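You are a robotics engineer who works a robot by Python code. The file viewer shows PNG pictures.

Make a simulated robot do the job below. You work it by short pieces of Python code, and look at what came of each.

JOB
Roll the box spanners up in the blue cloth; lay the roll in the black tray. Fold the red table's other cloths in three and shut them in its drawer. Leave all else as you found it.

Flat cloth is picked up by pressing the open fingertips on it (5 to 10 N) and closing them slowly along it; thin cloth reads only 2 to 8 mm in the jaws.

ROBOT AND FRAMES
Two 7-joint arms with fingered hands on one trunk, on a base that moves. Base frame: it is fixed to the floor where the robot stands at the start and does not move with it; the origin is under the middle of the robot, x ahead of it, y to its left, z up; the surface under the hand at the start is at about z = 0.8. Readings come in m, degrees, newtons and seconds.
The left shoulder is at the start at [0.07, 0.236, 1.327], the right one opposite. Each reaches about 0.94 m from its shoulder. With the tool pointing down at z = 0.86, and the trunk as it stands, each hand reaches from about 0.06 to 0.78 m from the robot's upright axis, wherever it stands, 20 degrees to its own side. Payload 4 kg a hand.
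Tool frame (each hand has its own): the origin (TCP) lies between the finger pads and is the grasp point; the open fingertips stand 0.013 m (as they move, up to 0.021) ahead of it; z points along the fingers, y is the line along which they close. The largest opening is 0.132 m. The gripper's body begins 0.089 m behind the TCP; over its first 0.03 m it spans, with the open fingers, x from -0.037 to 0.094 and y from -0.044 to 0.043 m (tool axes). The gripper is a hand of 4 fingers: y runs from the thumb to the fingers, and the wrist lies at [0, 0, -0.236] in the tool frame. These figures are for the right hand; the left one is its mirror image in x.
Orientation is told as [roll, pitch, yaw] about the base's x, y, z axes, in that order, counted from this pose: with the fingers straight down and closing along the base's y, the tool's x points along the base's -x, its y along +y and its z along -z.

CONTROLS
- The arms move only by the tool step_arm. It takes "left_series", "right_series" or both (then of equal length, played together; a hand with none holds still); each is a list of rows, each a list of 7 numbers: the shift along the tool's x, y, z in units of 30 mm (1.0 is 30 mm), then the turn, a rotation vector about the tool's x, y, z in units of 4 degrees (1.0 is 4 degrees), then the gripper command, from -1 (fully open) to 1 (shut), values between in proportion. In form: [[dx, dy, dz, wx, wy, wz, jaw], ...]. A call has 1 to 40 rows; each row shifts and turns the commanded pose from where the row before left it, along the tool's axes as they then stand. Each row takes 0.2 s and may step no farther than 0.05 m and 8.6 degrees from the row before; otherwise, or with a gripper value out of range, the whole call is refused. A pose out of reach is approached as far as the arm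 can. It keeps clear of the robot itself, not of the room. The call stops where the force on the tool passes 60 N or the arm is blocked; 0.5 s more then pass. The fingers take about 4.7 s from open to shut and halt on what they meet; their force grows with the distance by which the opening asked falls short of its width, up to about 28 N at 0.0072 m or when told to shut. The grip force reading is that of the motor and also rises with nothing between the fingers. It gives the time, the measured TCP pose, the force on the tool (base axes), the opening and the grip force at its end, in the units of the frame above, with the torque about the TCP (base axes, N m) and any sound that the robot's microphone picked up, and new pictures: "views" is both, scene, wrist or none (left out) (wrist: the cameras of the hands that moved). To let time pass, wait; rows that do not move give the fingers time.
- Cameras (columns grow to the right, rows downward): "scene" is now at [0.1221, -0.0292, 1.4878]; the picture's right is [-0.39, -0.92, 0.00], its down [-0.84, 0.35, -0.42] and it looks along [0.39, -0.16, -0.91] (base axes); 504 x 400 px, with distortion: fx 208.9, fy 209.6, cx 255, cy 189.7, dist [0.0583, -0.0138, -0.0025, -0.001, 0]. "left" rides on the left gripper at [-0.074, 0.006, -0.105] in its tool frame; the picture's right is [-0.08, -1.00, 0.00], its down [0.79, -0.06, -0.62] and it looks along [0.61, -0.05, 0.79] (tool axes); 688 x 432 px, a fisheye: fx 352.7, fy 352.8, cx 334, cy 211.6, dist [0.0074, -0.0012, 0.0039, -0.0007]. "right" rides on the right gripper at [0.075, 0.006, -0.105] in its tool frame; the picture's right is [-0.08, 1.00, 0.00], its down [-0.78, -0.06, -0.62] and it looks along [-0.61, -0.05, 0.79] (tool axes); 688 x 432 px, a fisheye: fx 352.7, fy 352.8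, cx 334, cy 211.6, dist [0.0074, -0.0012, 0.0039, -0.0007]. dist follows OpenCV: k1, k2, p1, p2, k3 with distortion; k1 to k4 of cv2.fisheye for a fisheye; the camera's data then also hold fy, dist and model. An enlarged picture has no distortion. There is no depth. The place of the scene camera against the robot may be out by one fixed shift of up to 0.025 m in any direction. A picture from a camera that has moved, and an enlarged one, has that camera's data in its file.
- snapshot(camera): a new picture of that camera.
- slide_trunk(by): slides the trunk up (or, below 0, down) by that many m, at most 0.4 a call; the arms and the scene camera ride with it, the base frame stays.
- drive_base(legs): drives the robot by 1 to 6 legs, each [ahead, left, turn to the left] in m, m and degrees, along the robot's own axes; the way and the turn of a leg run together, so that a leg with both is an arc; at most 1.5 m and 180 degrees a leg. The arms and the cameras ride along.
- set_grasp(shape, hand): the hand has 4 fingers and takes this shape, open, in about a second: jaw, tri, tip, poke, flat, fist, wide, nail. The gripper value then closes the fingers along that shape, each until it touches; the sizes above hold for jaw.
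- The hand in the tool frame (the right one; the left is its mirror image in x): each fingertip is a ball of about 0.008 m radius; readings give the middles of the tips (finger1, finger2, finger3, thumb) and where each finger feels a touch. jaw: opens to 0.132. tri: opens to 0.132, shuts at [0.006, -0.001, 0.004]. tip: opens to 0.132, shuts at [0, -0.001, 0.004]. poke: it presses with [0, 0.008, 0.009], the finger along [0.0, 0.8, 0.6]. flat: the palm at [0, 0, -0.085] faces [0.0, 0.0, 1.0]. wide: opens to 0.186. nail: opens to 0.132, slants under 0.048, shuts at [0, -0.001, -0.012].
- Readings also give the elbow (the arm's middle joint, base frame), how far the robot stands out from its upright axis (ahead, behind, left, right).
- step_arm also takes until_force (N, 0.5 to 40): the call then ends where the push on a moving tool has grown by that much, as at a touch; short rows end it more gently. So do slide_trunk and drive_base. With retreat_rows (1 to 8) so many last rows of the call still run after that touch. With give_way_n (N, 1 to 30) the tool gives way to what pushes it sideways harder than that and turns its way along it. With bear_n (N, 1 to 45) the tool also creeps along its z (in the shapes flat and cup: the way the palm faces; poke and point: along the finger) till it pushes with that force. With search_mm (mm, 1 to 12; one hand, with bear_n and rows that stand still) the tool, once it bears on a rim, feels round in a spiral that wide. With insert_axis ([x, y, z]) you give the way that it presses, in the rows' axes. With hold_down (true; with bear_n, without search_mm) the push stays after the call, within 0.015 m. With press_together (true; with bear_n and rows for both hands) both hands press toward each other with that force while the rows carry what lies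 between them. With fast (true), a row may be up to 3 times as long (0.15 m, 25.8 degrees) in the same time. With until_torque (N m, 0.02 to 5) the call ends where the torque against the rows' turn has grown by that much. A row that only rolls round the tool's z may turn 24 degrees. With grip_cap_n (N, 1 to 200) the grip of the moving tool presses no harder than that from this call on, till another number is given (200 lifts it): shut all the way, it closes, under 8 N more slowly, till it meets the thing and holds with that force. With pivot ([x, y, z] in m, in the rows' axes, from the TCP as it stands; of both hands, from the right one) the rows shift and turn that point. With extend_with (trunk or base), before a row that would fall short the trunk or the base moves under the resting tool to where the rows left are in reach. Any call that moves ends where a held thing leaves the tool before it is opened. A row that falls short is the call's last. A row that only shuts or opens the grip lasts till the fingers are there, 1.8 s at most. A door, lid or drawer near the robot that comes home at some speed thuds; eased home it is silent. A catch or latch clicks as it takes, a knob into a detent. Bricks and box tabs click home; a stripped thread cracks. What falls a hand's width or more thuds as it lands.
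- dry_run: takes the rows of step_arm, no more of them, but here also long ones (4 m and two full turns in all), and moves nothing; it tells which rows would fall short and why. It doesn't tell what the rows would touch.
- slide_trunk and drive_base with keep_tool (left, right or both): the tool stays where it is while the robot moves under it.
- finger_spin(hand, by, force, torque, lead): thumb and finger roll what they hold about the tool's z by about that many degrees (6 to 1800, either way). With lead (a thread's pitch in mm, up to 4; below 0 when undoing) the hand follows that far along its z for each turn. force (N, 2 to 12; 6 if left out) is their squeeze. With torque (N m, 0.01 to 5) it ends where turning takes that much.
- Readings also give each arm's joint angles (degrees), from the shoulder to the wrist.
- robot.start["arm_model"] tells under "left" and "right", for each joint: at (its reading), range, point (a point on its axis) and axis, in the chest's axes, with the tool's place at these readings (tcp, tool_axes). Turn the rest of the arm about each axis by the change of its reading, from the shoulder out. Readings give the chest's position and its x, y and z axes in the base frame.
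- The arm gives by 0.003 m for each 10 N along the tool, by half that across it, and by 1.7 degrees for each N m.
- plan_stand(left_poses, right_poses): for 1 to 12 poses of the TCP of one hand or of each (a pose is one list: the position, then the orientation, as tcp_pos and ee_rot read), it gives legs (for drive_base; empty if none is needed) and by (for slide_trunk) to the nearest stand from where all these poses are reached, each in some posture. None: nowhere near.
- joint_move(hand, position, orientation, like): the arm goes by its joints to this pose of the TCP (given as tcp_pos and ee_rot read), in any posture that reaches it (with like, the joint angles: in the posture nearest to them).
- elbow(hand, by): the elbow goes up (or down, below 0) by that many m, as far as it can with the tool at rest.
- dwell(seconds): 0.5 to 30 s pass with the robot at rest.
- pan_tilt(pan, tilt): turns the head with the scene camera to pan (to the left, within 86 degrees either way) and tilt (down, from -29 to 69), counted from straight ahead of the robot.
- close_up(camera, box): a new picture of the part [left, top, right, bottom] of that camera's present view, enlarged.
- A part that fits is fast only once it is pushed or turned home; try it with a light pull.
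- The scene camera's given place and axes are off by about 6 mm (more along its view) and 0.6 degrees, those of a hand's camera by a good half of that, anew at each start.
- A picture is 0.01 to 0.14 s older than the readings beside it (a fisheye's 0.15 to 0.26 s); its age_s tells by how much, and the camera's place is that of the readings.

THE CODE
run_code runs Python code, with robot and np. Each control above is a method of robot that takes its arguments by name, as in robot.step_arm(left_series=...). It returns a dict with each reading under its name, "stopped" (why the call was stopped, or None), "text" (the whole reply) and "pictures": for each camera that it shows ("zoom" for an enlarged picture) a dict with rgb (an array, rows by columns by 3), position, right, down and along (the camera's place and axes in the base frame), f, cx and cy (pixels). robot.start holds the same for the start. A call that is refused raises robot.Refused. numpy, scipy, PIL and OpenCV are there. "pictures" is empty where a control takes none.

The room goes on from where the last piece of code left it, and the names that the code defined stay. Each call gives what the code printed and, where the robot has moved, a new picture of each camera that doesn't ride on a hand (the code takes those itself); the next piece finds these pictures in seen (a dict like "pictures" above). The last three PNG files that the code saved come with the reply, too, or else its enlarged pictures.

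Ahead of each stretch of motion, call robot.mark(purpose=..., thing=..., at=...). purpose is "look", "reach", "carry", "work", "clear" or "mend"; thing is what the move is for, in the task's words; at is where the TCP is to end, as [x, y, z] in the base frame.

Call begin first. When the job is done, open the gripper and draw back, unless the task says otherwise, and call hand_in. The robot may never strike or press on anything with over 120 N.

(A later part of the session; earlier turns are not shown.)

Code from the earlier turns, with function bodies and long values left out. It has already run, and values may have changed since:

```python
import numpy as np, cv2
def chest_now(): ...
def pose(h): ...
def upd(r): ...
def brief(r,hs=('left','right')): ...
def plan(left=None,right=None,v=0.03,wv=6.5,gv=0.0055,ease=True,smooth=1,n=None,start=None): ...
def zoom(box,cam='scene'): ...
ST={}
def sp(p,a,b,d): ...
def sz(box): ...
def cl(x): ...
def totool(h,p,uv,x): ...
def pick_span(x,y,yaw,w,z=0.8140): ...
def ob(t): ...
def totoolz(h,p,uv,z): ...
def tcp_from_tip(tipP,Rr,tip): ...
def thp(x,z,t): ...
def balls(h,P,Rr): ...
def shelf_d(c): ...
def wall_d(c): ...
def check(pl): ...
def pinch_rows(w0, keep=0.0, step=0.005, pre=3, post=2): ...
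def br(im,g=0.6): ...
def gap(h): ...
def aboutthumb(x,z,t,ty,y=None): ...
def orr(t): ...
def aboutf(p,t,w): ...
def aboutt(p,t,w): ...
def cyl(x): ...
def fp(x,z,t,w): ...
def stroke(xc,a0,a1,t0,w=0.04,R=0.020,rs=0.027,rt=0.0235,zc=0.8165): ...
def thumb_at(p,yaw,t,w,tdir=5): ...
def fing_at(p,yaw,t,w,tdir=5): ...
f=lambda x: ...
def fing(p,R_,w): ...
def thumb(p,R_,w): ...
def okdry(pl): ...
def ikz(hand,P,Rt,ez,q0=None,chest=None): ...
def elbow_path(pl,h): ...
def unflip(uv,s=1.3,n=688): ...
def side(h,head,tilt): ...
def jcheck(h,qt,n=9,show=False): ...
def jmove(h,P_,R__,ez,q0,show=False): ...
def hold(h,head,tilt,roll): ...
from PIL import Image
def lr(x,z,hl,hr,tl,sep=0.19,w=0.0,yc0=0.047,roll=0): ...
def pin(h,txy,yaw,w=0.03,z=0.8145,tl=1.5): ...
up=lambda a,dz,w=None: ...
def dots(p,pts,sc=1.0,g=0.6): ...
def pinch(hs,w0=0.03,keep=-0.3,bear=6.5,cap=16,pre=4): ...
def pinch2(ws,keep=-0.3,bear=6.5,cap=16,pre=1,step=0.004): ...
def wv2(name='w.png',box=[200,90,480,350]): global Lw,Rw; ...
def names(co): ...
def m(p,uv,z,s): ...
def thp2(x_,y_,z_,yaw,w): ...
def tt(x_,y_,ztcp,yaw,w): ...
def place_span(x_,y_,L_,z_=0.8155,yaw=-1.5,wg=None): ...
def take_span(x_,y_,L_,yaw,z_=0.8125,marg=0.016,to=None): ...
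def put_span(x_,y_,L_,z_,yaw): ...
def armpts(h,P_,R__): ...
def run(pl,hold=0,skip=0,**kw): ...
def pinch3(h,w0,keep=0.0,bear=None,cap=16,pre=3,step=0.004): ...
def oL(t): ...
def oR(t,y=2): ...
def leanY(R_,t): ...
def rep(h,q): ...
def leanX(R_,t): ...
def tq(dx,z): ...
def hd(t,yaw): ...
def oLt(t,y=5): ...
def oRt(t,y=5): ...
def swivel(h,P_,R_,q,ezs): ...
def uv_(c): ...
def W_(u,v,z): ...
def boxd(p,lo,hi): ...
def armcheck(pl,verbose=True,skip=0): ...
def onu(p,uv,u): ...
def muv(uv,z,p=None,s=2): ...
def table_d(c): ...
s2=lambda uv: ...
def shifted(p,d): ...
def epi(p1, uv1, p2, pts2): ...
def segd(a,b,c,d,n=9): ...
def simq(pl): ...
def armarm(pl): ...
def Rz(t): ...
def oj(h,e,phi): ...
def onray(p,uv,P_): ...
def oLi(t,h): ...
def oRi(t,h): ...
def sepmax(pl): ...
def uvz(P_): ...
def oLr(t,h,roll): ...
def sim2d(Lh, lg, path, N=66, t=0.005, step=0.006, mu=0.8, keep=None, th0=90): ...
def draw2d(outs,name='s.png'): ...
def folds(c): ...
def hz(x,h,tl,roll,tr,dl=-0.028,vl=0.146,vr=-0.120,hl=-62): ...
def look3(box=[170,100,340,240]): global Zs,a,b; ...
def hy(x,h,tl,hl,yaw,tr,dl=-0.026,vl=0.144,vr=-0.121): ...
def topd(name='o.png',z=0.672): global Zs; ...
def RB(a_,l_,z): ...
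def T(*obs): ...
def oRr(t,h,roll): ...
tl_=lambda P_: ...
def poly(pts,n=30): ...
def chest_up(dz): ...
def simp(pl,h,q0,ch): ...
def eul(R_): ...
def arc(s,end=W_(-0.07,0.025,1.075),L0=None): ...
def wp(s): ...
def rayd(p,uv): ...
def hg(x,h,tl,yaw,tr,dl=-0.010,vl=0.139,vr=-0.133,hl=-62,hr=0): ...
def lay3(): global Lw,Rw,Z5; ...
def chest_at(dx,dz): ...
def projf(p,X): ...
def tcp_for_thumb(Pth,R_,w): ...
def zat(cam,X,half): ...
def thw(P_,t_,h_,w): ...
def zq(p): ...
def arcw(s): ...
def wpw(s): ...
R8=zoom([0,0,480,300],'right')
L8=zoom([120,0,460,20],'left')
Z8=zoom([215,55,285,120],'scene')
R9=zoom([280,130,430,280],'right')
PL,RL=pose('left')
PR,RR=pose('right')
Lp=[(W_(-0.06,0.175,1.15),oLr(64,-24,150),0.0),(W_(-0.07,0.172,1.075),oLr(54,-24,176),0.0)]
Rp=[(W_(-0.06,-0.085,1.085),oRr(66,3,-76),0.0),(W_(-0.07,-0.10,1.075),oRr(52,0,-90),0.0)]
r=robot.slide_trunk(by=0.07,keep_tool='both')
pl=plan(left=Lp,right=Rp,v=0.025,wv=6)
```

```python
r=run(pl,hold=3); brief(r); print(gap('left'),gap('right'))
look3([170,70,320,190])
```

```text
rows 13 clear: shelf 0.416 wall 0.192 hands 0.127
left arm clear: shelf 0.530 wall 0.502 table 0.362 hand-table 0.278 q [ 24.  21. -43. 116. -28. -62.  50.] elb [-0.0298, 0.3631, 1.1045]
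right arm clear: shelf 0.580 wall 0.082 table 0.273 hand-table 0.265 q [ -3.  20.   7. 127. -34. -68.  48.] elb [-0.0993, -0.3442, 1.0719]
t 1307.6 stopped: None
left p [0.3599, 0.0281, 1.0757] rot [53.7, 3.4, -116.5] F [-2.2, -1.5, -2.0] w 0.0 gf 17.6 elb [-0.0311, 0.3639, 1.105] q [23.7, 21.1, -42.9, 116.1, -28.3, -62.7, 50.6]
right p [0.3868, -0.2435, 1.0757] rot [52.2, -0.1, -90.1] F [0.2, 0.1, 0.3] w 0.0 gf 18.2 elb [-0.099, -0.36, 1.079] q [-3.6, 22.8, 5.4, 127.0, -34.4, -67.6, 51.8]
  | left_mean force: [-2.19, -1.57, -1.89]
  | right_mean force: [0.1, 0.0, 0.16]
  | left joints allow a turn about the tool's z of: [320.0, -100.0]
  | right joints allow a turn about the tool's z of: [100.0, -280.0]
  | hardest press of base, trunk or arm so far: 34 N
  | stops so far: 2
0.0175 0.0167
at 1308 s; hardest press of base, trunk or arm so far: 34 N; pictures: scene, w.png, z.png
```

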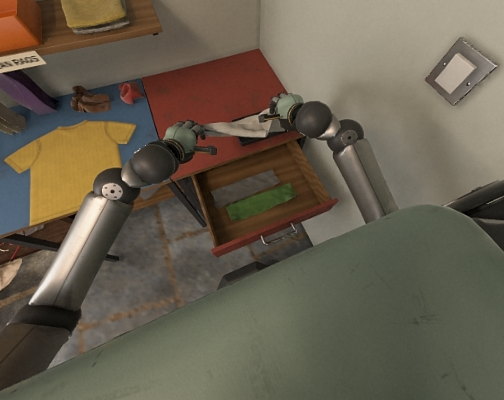

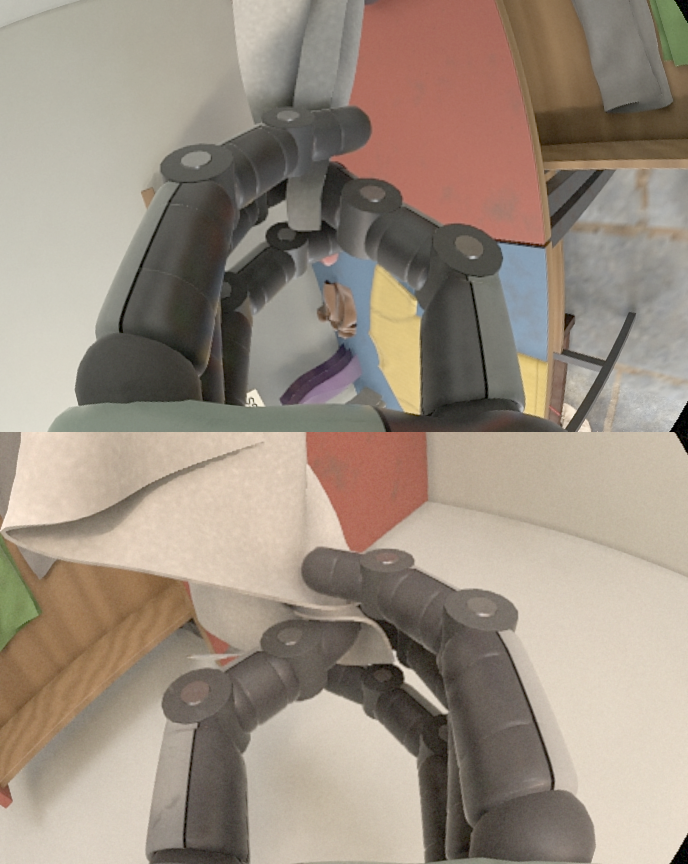

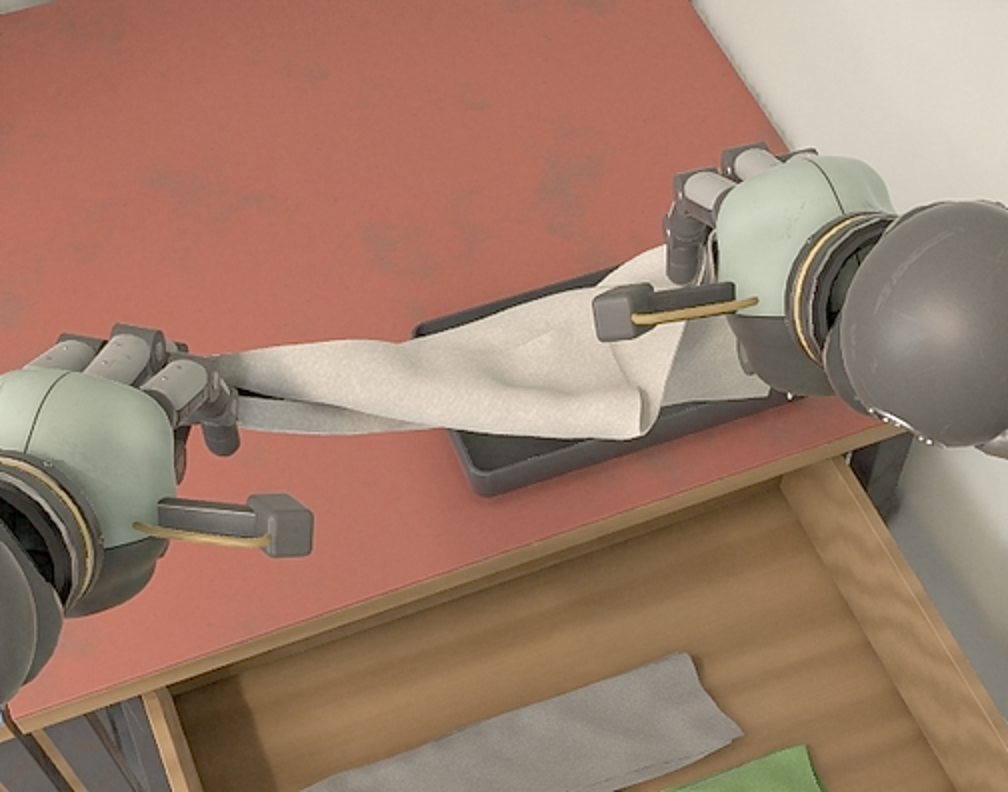

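```python
R9=zoom([290,130,410,250],'right'); Z8=zoom([262,92,292,122],'scene')
Image.fromarray(np.hstack([br(R9['rgb']),np.array(Image.fromarray(br(Z8['rgb'])).resize((876,688)))])).save('w.png')
L8=zoom([150,0,450,10],'left'); Image.fromarray(br(L8['rgb'])).save('l.png')
print(ST['right_fingertips'],ST.get('right_touch'))
print(ST['text'][-900:])
```

```text
[[0.0231, -0.0017, 0.0004], [0.0007, 0.0133, 0.0065], [-0.0233, -0.0035, 0.0027], [-0.0001, -0.0021, 0.0]] [None, None, [-0.0277, 0.0292, 0.0146], None]
t: [52.2, -0.1, -90.1]
right_force: [0.2, 0.1, 0.3]
right_mean force: [0.1, 0.0, 0.16]
right_ft_torque: [0.01, 0.07, 0.01]
right_gripper_width: 0.0
right_finger_force: 18.2
right_shape: jaw
right_fingertips: [[0.0231, -0.0017, 0.0004], [0.0007, 0.0133, 0.0065], [-0.0233, -0.0035, 0.0027], [-0.0001, -0.0021, 0.0]]
right_joint angles: [-3.6, 22.8, 5.4, 127.0, -34.4, -67.6, 51.8]
right_elbow: [-0.099, -0.36, 1.079]
left joints allow a turn about the tool's z of: [320.0, -100.0]
right joints allow a turn about the tool's z of: [100.0, -280.0]
trunk travel left (down, up): [-0.879, 0.061]
robot x, y, heading: [-0.2185, -0.0004, 5.7]
stands out: [0.61, 0.29, 0.42, 0.44]
chest position: [-0.2149, 0.0012, 1.3994]
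chest axes: [[0.9945, 0.1049, -0.0025], [-0.1049, 0.9945, 0.0006], [0.0026, -0.0004, 1.0]]
head pan, tilt: [-22.8, 64.8]
hardest press of base, trunk or arm so far: 34 N
stops so far: 2
at 1308 s; hardest press of base, trunk or arm so far: 34 N; pictures: w.png, l.png
```

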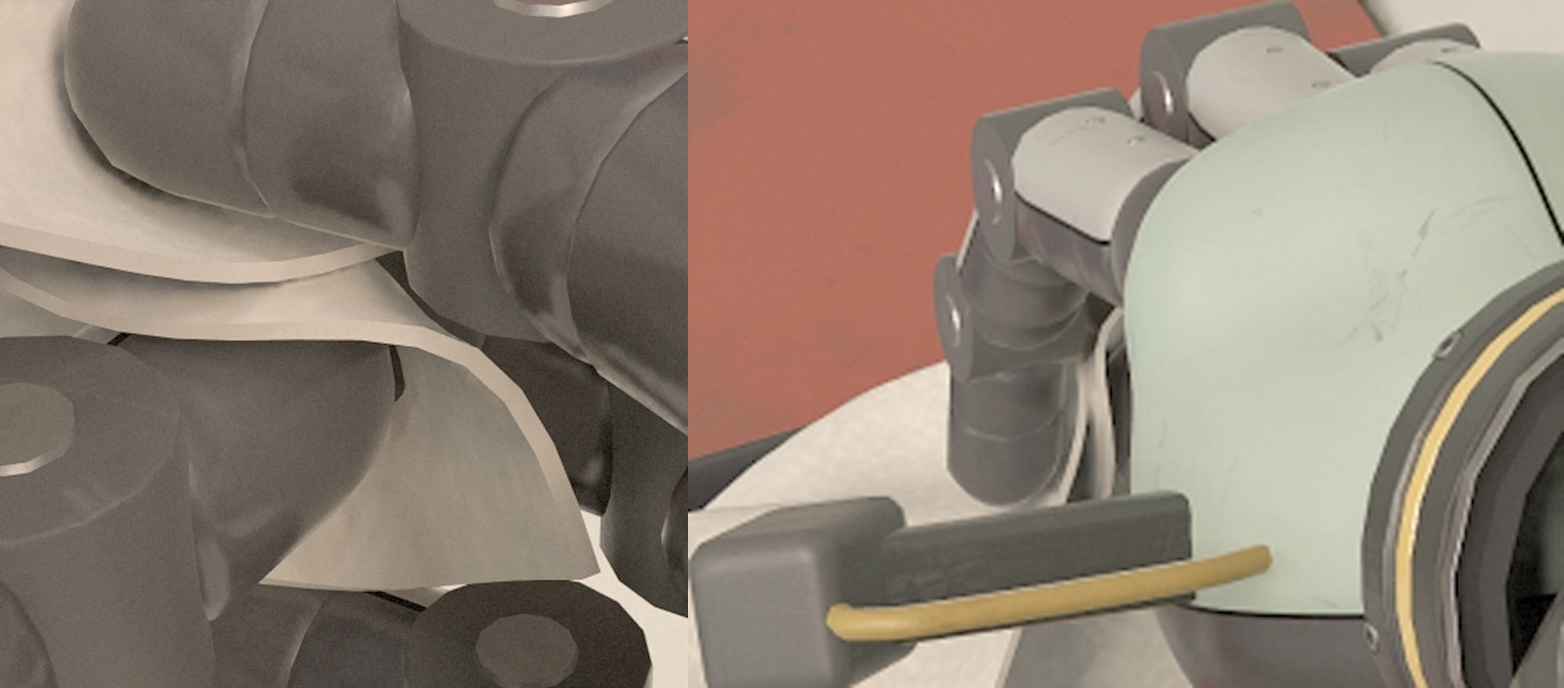

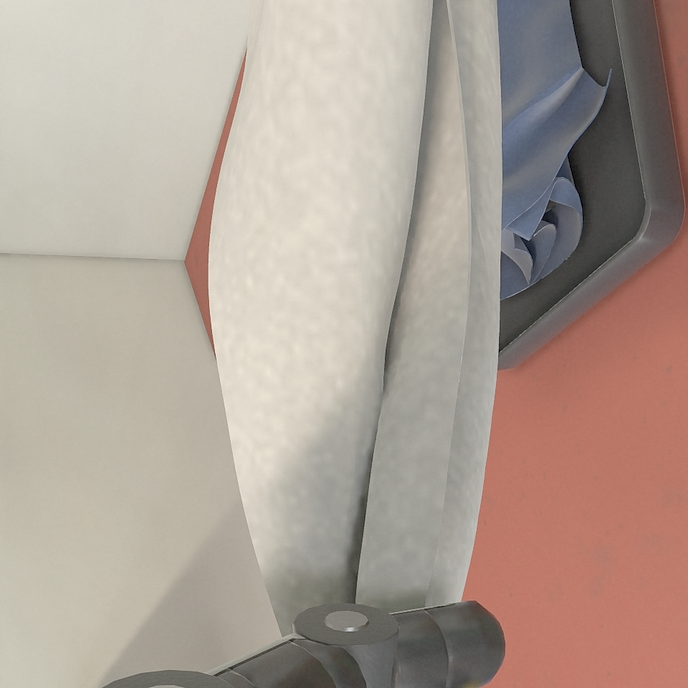

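```python
Lp=[(W_(-0.06,0.14,1.06),oLr(52,-26,182),0.0)]
Rp=[(W_(-0.06,-0.035,1.225),oRr(76,3,-62),0.0)]
pl=plan(left=Lp,right=Rp,v=0.04,wv=8)
print(check(pl),armarm(pl),sepmax(pl),okdry(pl)); armcheck(pl); print(np.round(np.hstack([elbow_path(pl,'right'),elbow_path(pl,'left')]),2))
```

```text
rows 7 clear: shelf 0.424 wall 0.192 hands 0.110
(np.float64(0.4237907409203169), np.float64(0.19157793643953064), np.float64(0.10972367139142414)) (0.11, {'left': (array([ 25.,  15., -44., 109., -27., -62.,  52.]), np.float64(0.0)), 'right': (array([ -1.,  16., -14., 138.,  26., -59.,  25.]), np.float64(0.0))}) 0.27292887351835826 True
left arm clear: shelf 0.514 wall 0.477 table 0.342 hand-table 0.262 q [ 25.  15. -44. 109. -27. -62.  52.] elb [-0.0177, 0.331, 1.1003]
right arm clear: shelf 0.593 wall 0.091 table 0.291 hand-table 0.281 q [ -1.  13. -12. 138.  24. -59.  23.] elb [-0.0937, -0.2947, 1.0592]
[[-0.1  -0.36  1.08 -0.03  0.36  1.11]
 [-0.1  -0.36  1.08 -0.02  0.35  1.1 ]
 [-0.1  -0.29  1.06 -0.02  0.33  1.1 ]]
at 1308 s; hardest press of base, trunk or arm so far: 34 N; pictures: scene
```

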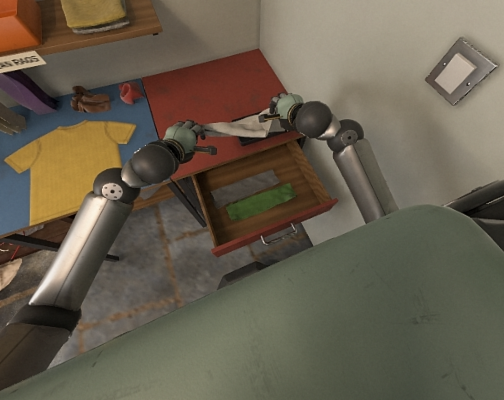

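```python
robot.mark(purpose='mend',thing='white cloth',at=Rp[-1][0].tolist())
r=run(pl,hold=3); brief(r); print(gap('left'),gap('right'))
look3([160,40,320,190])
```

```text
rows 7 clear: shelf 0.424 wall 0.192 hands 0.110
left arm clear: shelf 0.514 wall 0.477 table 0.342 hand-table 0.262 q [ 25.  15. -44. 109. -27. -62.  52.] elb [-0.0177, 0.331, 1.1003]
right arm clear: shelf 0.593 wall 0.091 table 0.291 hand-table 0.281 q [ -1.  13. -12. 138.  24. -59.  23.] elb [-0.0937, -0.2947, 1.0592]
t 1310.2 stopped: None
left p [0.3731, -0.0025, 1.0607] rot [52.3, -1.9, -114.9] F [-1.9, -1.2, -1.8] w 0.0 gf 18.0 elb [-0.0211, 0.332, 1.099] q [24.4, 15.6, -43.4, 110.0, -27.0, -62.0, 51.9]
right p [0.3902, -0.1766, 1.2251] rot [74.2, 26.9, -94.4] F [1.0, -0.4, -1.0] w 0.0 gf 17.5 elb [-0.0799, -0.335, 1.072] q [0.6, 20.7, -17.9, 138.5, 31.3, -59.9, 25.4]
  | left_mean force: [-1.99, -1.36, -1.7]
  | right_mean force: [0.69, -0.46, -1.05]
  | left joints allow a turn about the tool's z of: [320.0, -80.0]
  | right joints allow a turn about the tool's z of: [110.0, -220.0]
  | hardest press of base, trunk or arm so far: 34 N
  | stops so far: 2
0.0175 0.0167
at 1311 s; hardest press of base, trunk or arm so far: 34 N; pictures: scene, w.png, z.png
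```

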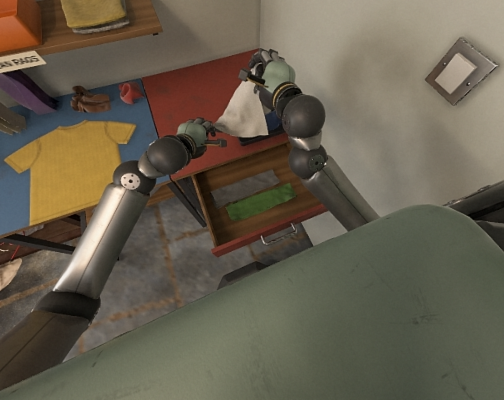

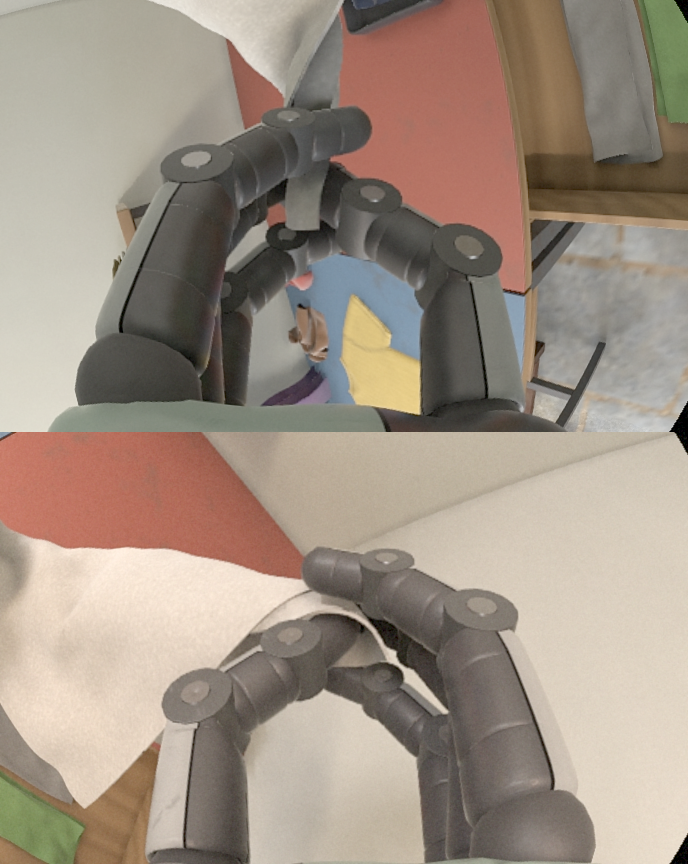

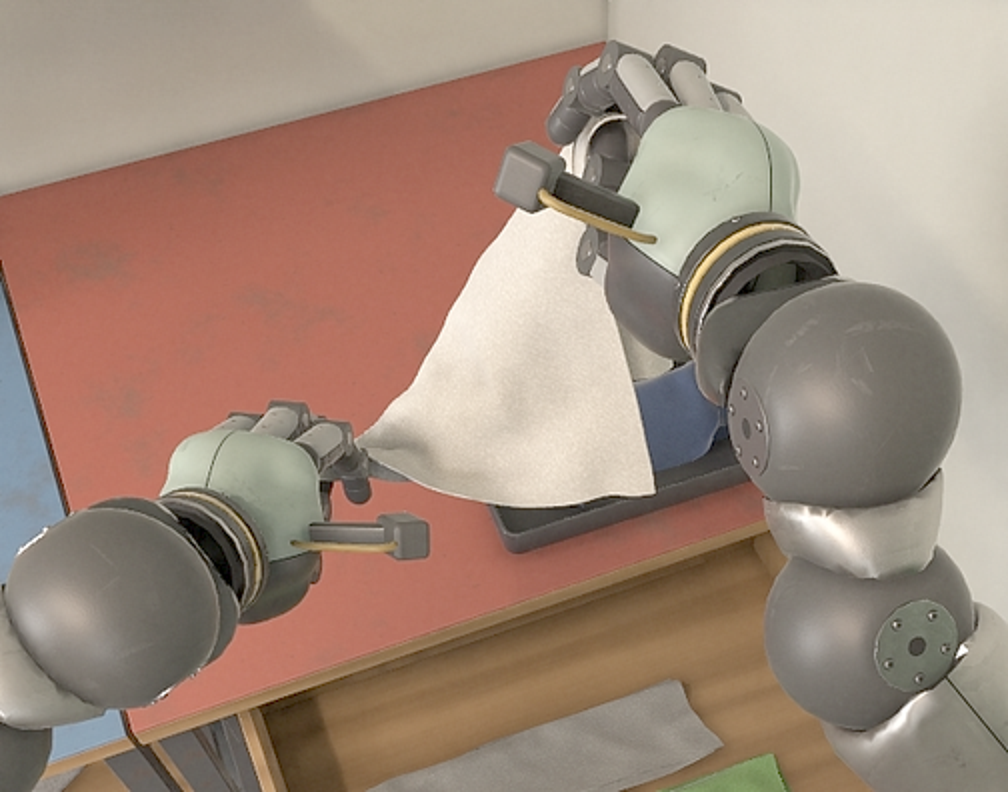

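```python
R9=zoom([290,130,410,250],'right'); Z8=zoom([245,52,280,87],'scene')
Image.fromarray(np.hstack([br(R9['rgb']),np.array(Image.fromarray(br(Z8['rgb'])).resize((876,688)))])).save('w.png')
L8=zoom([100,0,450,10],'left'); Image.fromarray(br(L8['rgb'])).save('l.png')
print(ST['right_fingertips'],ST['left_fingertips'])
```

```text
[[0.0231, -0.0017, 0.0004], [0.0007, 0.0133, 0.0065], [-0.0231, -0.0031, 0.0013], [-0.0001, -0.0021, 0.0]] [[-0.0228, -0.0029, 0.0014], [0.0004, 0.015, 0.0089], [0.0231, -0.0025, 0.0008], [0.0001, 0.0009, -0.0015]]
at 1311 s; hardest press of base, trunk or arm so far: 34 N; pictures: w.png, l.png
```

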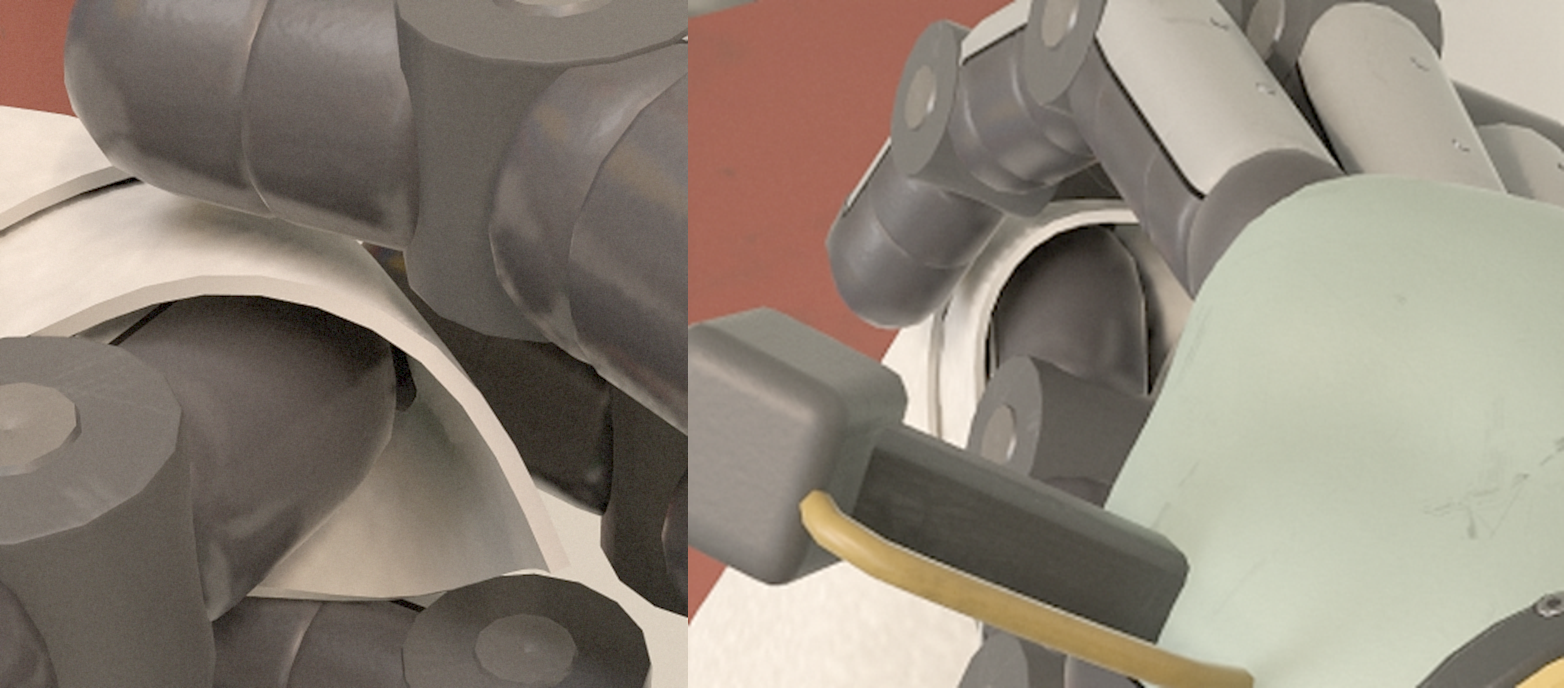

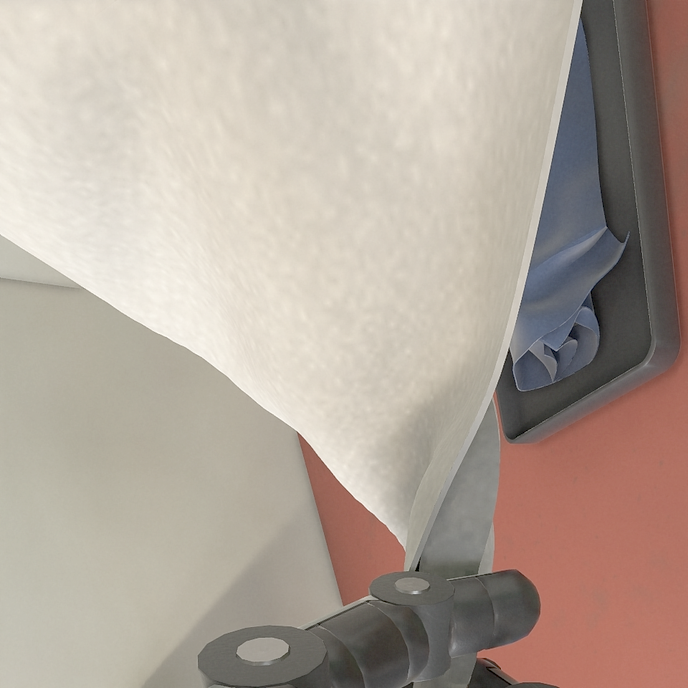

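```python
PL,RL=pose('left'); PR,RR=pose('right')
Lp=[(np.array([0.41,0.03,1.20]),oLr(62,-26,172),0.0),(np.array([0.46,-0.01,1.315]),oLr(70,-26,160),0.0),(np.array([0.485,-0.045,1.36]),oLr(74,-26,150),0.0)]
Rp=[(np.array([0.42,-0.20,1.13]),oRr(80,4,-50),0.0),(np.array([0.47,-0.13,1.085]),oRr(88,6,-22),0.0),(np.array([0.47,-0.035,1.08]),oRr(95,8,0),0.0)]
pl=plan(left=Lp,right=Rp,v=0.03,wv=7)
print(check(pl),armarm(pl),sepmax(pl),okdry(pl)); armcheck(pl); print(np.round(np.hstack([elbow_path(pl,'right'),elbow_path(pl,'left')]),2))
```

```text
rows 14 clear: shelf 0.352 wall 0.232 hands 0.092
(np.float64(0.35197960973411424), np.float64(0.23222251071629152), np.float64(0.09240160046854645)) (0.092, {'left': (array([ 57.,   7., -40., 100., -40., -58.,  38.]), np.float64(0.0)), 'right': (array([  0.,  -3., -19.,  95.,  16.,  -0.,  86.]), np.float64(0.0))}) 0.280579756931964 True
left arm clear: shelf 0.508 wall 0.469 table 0.342 hand-table 0.262 q [ 58.   7. -40. 100. -40. -58.  39.] elb [0.1284, 0.2987, 1.2337]
right arm clear: shelf 0.483 wall 0.103 table 0.211 hand-table 0.231 q [  0.  -3. -19.  95.  16.  -0.  86.] elb [-0.097, -0.1957, 1.053]
[[-0.08 -0.34  1.07 -0.02  0.33  1.1 ]
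 [-0.11 -0.36  1.08 -0.    0.33  1.11]
 [-0.12 -0.34  1.07  0.03  0.32  1.13]
 [-0.1  -0.28  1.06  0.07  0.31  1.16]
 [-0.1  -0.22  1.05  0.11  0.3   1.21]]
at 1311 s; hardest press of base, trunk or arm so far: 34 N; pictures: scene
```

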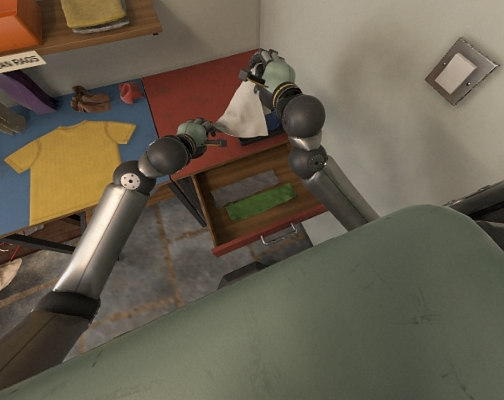

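```python
Lp=[(np.array([0.40,0.03,1.20]),oLr(62,-26,172),0.0),(np.array([0.43,-0.01,1.31]),oLr(70,-26,160),0.0),(np.array([0.445,-0.045,1.355]),oLr(74,-26,150),0.0)]
Rp=[(np.array([0.44,-0.20,1.14]),oRr(80,4,-50),0.0),(np.array([0.51,-0.13,1.095]),oRr(88,6,-22),0.0),(np.array([0.505,-0.035,1.085]),oRr(92,8,0),0.0)]
pl=plan(left=Lp,right=Rp,v=0.03,wv=7); print(armarm(pl),sepmax(pl))
robot.mark(purpose='mend',thing='white cloth',at=Rp[-1][0].tolist())
r=run(pl,hold=4); brief(r); print(gap('left'),gap('right'))
look3([150,10,290,140])
```

```text
(0.1, {'left': (array([ 54.,   7., -39., 108., -45., -63.,  43.]), np.float64(0.0)), 'right': (array([  5.,  -4., -16.,  92.,  14.,  -5.,  85.]), np.float64(0.0))}) 0.27676705006196095
rows 13 clear: shelf 0.318 wall 0.230 hands 0.100
left arm clear: shelf 0.514 wall 0.470 table 0.342 hand-table 0.262 q [ 54.   8. -39. 108. -45. -63.  43.] elb [0.118, 0.3001, 1.2165]
right arm clear: shelf 0.448 wall 0.108 table 0.233 hand-table 0.236 q [  5.  -5. -16.  92.  14.  -5.  85.] elb [-0.0676, -0.1831, 1.0579]
t 1314.8 stopped: None
left p [0.4454, -0.0458, 1.3537] rot [71.5, 28.9, -125.0] F [-2.2, -1.8, -3.2] w 0.0 gf 18.1 elb [0.116, 0.2961, 1.2141] q [53.6, 6.8, -38.3, 108.7, -45.2, -64.3, 42.8]
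right p [0.5047, -0.0345, 1.085] rot [179.3, 88.1, 7.3] F [0.7, -1.0, -0.2] w 0.0 gf 18.6 elb [-0.0711, -0.1849, 1.0582] q [4.6, -4.3, -16.1, 93.1, 14.3, -5.7, 85.1]
  | left_mean force: [-2.11, -1.92, -3.37]
  | right_mean force: [0.74, -0.83, -0.22]
  | left joints allow a turn about the tool's z of: [310.0, -90.0]
  | right joints allow a turn about the tool's z of: [20.0, -330.0]
  | hardest press of base, trunk or arm so far: 34 N
  | stops so far: 2
0.0175 0.0148
at 1316 s; hardest press of base, trunk or arm so far: 34 N; pictures: scene, w.png, z.png
```

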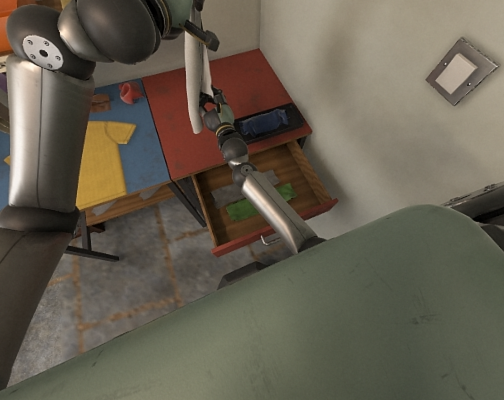

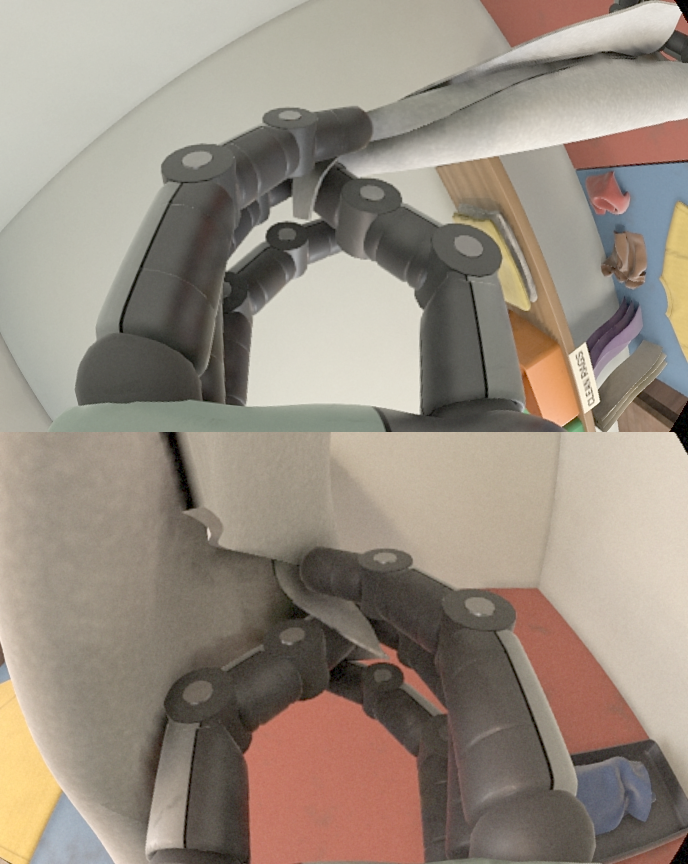

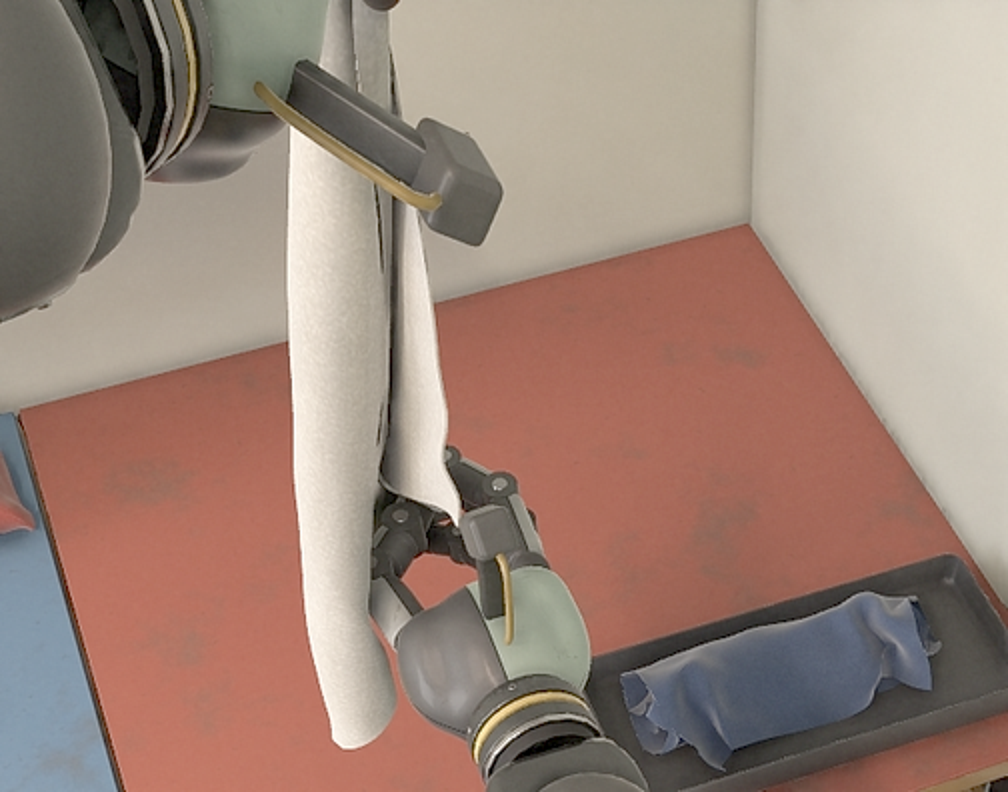

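```python
R9=zoom([170,40,420,260],'right'); L8=zoom([330,0,688,200],'left')
Image.fromarray(np.hstack([br(R9['rgb']),br(L8['rgb'])])).save('w.png')
R10=zoom([150,0,400,10],'right'); Image.fromarray(br(R10['rgb'])).save('r.png')
```

```text
at 1316 s; hardest press of base, trunk or arm so far: 34 N; pictures: w.png, r.png
```

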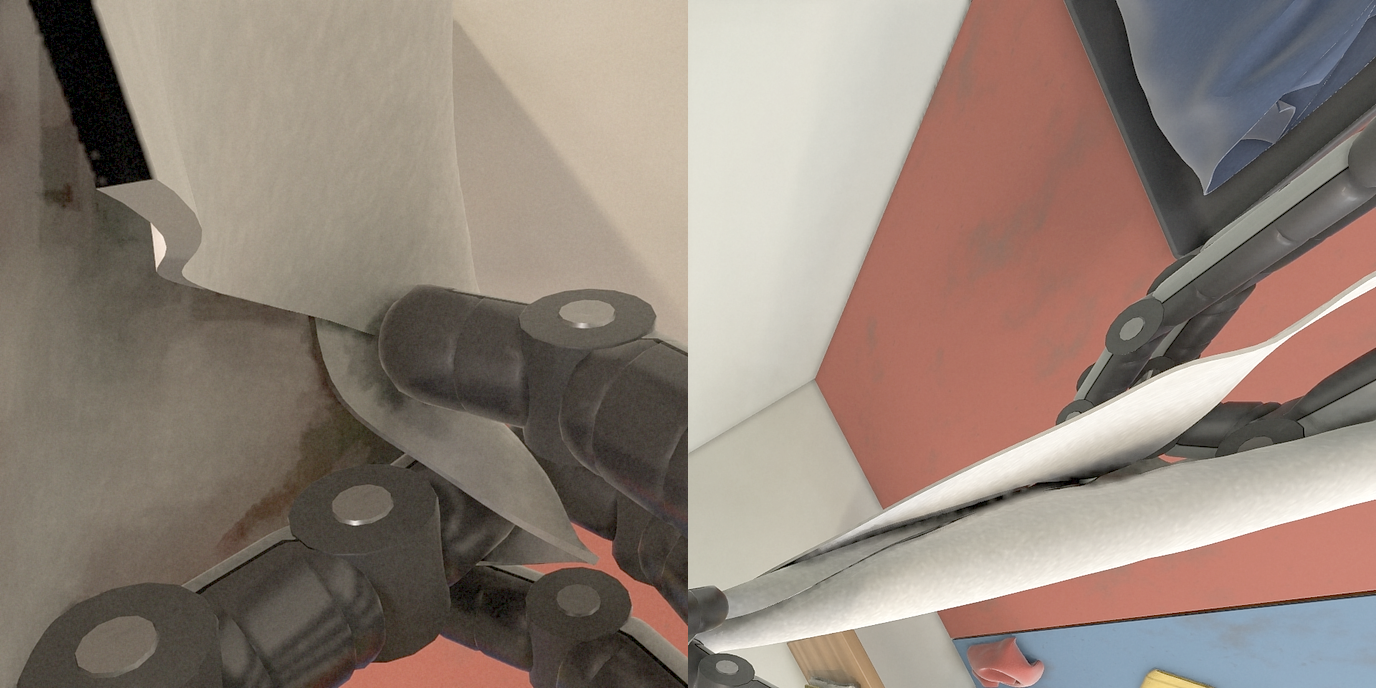

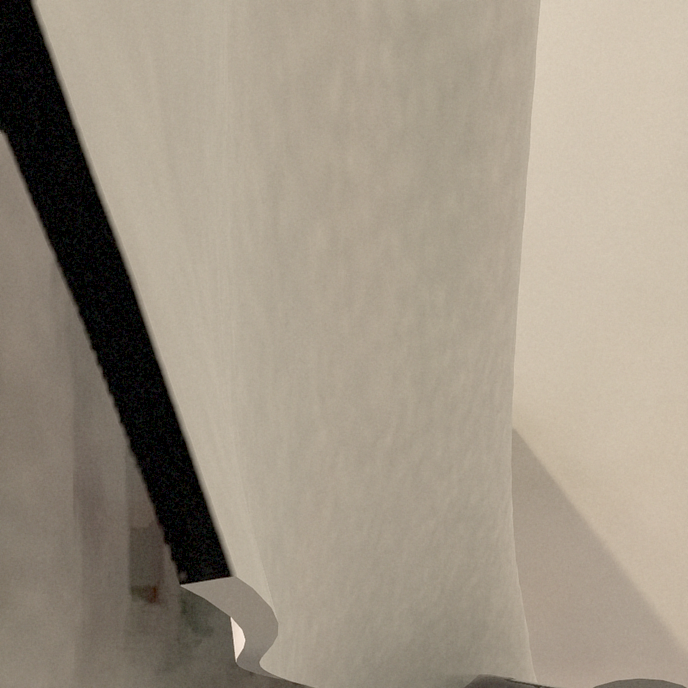

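```python
PL,RL=pose('left'); PR,RR=pose('right'); d=(PR-PL)/np.linalg.norm(PR-PL)
pl=plan(right=[(PR+d*0.014,RR,0.0)],v=0.004)
r=run(pl,hold=2,until_force=4.0); brief(r); print(np.linalg.norm(pose('left')[0]-pose('right')[0]),gap('left'),gap('right'))
R9=zoom([170,40,420,260],'right'); L8=zoom([330,0,688,200],'left')
Image.fromarray(np.hstack([br(R9['rgb']),br(L8['rgb'])])).save('w.png')
```

```text
rows 6 clear: shelf 0.316 wall 0.374 hands 0.151
right arm clear: shelf 0.446 wall 0.273 table 0.224 hand-table 0.222 q [  5.  -4. -16.  90.  14.  -3.  86.] elb [-0.0648, -0.1835, 1.0583]
t 1318.1 stopped: stopped in row 7 (right hand): the force on the tool changed by as much as was asked; the commanded pose now lies on the row's line, as far along as the tool got
left p [0.4456, -0.0449, 1.3517] rot [71.4, 28.9, -125.0] F [-1.7, -1.4, -5.2] w 0.0 gf 17.2 elb [0.1161, 0.2979, 1.2132] q [53.5, 7.1, -38.6, 108.7, -44.7, -64.1, 42.6]
right p [0.5078, -0.0331, 1.0764] rot [-177.8, 87.6, 10.2] F [0.4, -1.0, 1.5] w 0.0 gf 18.2 elb [-0.068, -0.183, 1.0581] q [5.0, -4.5, -15.8, 90.8, 14.0, -3.4, 85.6]
  | right joints allow a turn about the tool's z of: [20.0, -330.0]
  | hardest press of base, trunk or arm so far: 34 N
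  | stops so far: 2
  | stopped in row 7 (right hand): the force on the tool changed by as much as was asked; the commanded pose now lies on the row's line, as far along as the tool got
0.2824856987530518 0.0166 0.0159
at 1318 s; hardest press of base, trunk or arm so far: 34 N; pictures: scene, w.png
```

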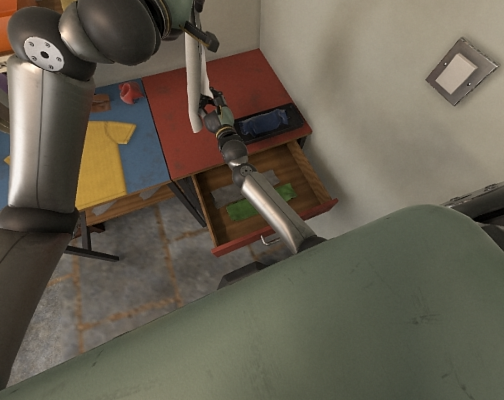

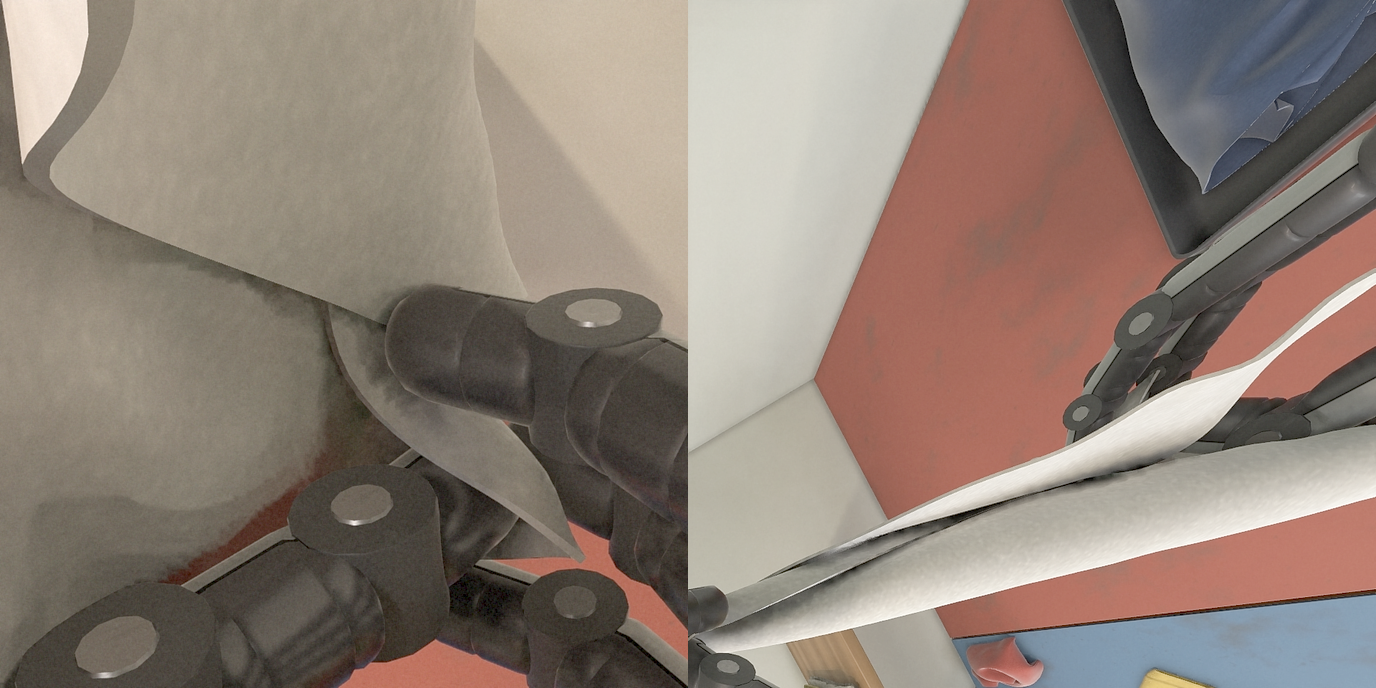

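```python
def still(n,**kw):
    r=robot.step_arm(right_series=[[0,0,0,0,0,0,1.0]]*n,**kw); upd(r); return r
for cap in (6,3.5):
    r=still(5,grip_cap_n=cap); print(cap,r.get('stopped'),ST['left_force'],ST['right_force'],ST['right_finger_force'],ST['right_gripper_width'],gap('right'))
    if ST['left_force'][2]>-3.2: break
R9=zoom([170,40,420,260],'right'); L8=zoom([330,0,688,200],'left')
Image.fromarray(np.hstack([br(R9['rgb']),br(L8['rgb'])])).save('w.png')
```

```text
6 None [-1.8, -1.7, -4.8] [0.4, -1.0, 0.8] 6.1 0.0 0.0147
3.5 None [-1.9, -1.8, -4.3] [0.5, -0.9, 0.4] 4.2 0.0 0.0167
at 1321 s; hardest press of base, trunk or arm so far: 34 N; pictures: scene, w.png
```

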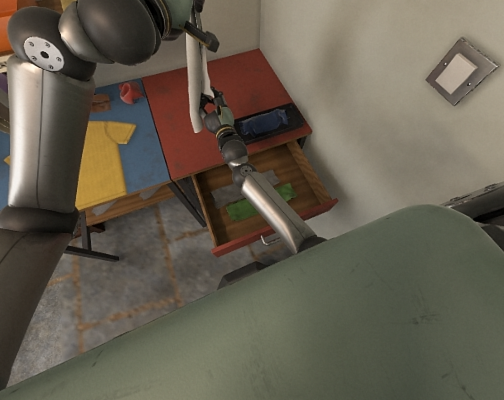

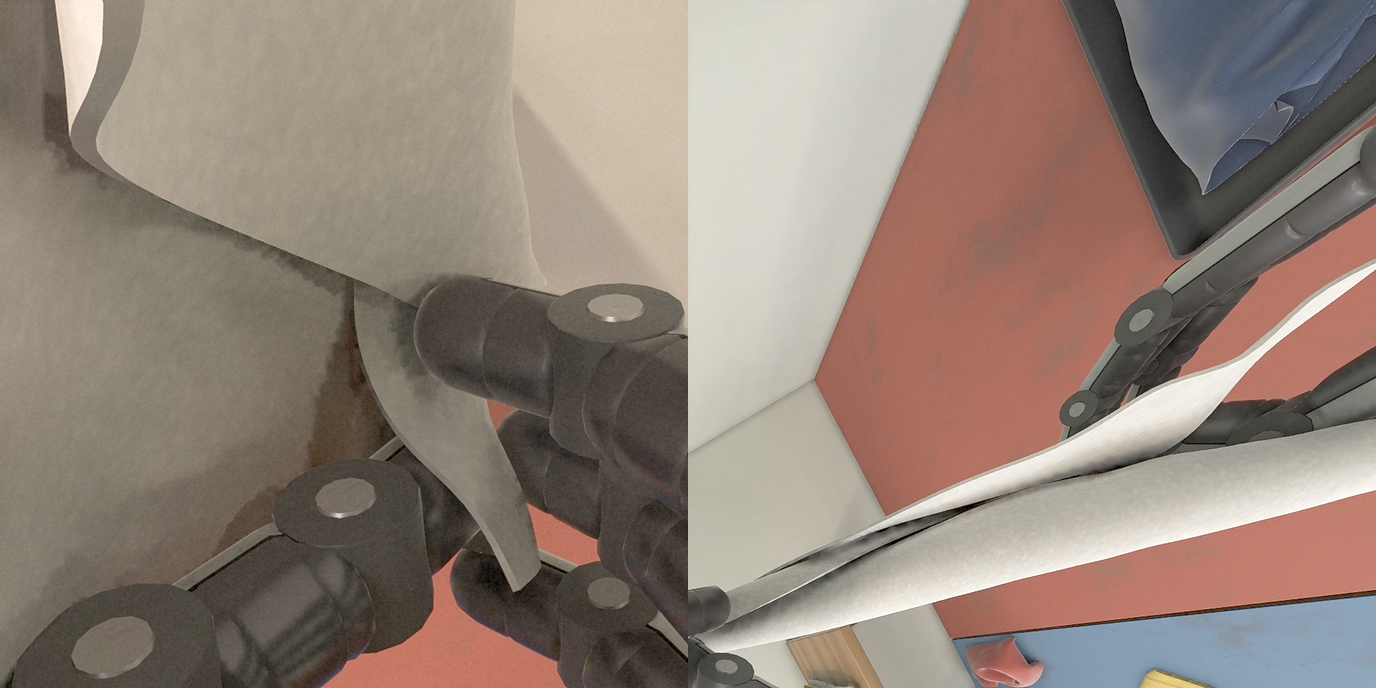

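```python
PL,RL=pose('left'); PR,RR=pose('right')
Lp=[(np.array([0.48,-0.07,1.34]),oLr(74,-26,150),0.0),(np.array([0.535,-0.07,1.33]),oLr(74,-26,155),0.0)]
Rp=[(np.array([0.475,-0.02,1.085]),oRr(90,8,0),0.0),(np.array([0.405,-0.035,1.11]),oRr(80,8,0),0.0)]
pl=plan(left=Lp,right=Rp,v=0.015,wv=5); print(armarm(pl),sepmax(pl))
r=run(pl,hold=4); brief(r); print(gap('left'),gap('right'))
look3([150,10,290,140])
```

```text
(0.115, {'left': (array([ 60.,   5., -47.,  88., -26., -51.,  35.]), np.float64(0.0)), 'right': (array([ -8.,  -7., -21., 117.,  22., -27.,  73.]), np.float64(0.0))}) 0.28328079709009574
rows 10 clear: shelf 0.316 wall 0.363 hands 0.115
left arm clear: shelf 0.454 wall 0.440 table 0.422 hand-table 0.504 q [ 60.   5. -47.  88. -26. -51.  35.] elb [0.137, 0.2846, 1.2445]
right arm clear: shelf 0.446 wall 0.274 table 0.226 hand-table 0.226 q [ -8.  -7. -21. 117.  22. -27.  73.] elb [-0.1504, -0.1761, 1.0554]
t 1324.3 stopped: None
left p [0.5347, -0.0699, 1.3311] rot [72.5, 23.8, -123.3] F [-2.6, -2.2, -2.1] w 0.0 gf 17.8 elb [0.1351, 0.283, 1.2431] q [59.7, 5.0, -46.4, 88.8, -26.1, -51.5, 34.9]
right p [0.4049, -0.0348, 1.1094] rot [0.3, 79.8, -171.6] F [0.6, -0.5, -1.3] w 0.0 gf 3.4 elb [-0.1532, -0.1769, 1.0561] q [-8.8, -6.6, -21.1, 117.8, 21.8, -27.6, 73.1]
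  | left_mean force: [-2.69, -2.2, -2.12]
  | right_mean force: [0.57, -0.43, -1.16]
  | left joints allow a turn about the tool's z of: [310.0, -80.0]
  | right joints allow a turn about the tool's z of: [10.0, -280.0]
  | hardest press of base, trunk or arm so far: 34 N
  | stops so far: 2
0.0161 0.0167
at 1325 s; hardest press of base, trunk or arm so far: 34 N; pictures: scene, w.png, z.png
```

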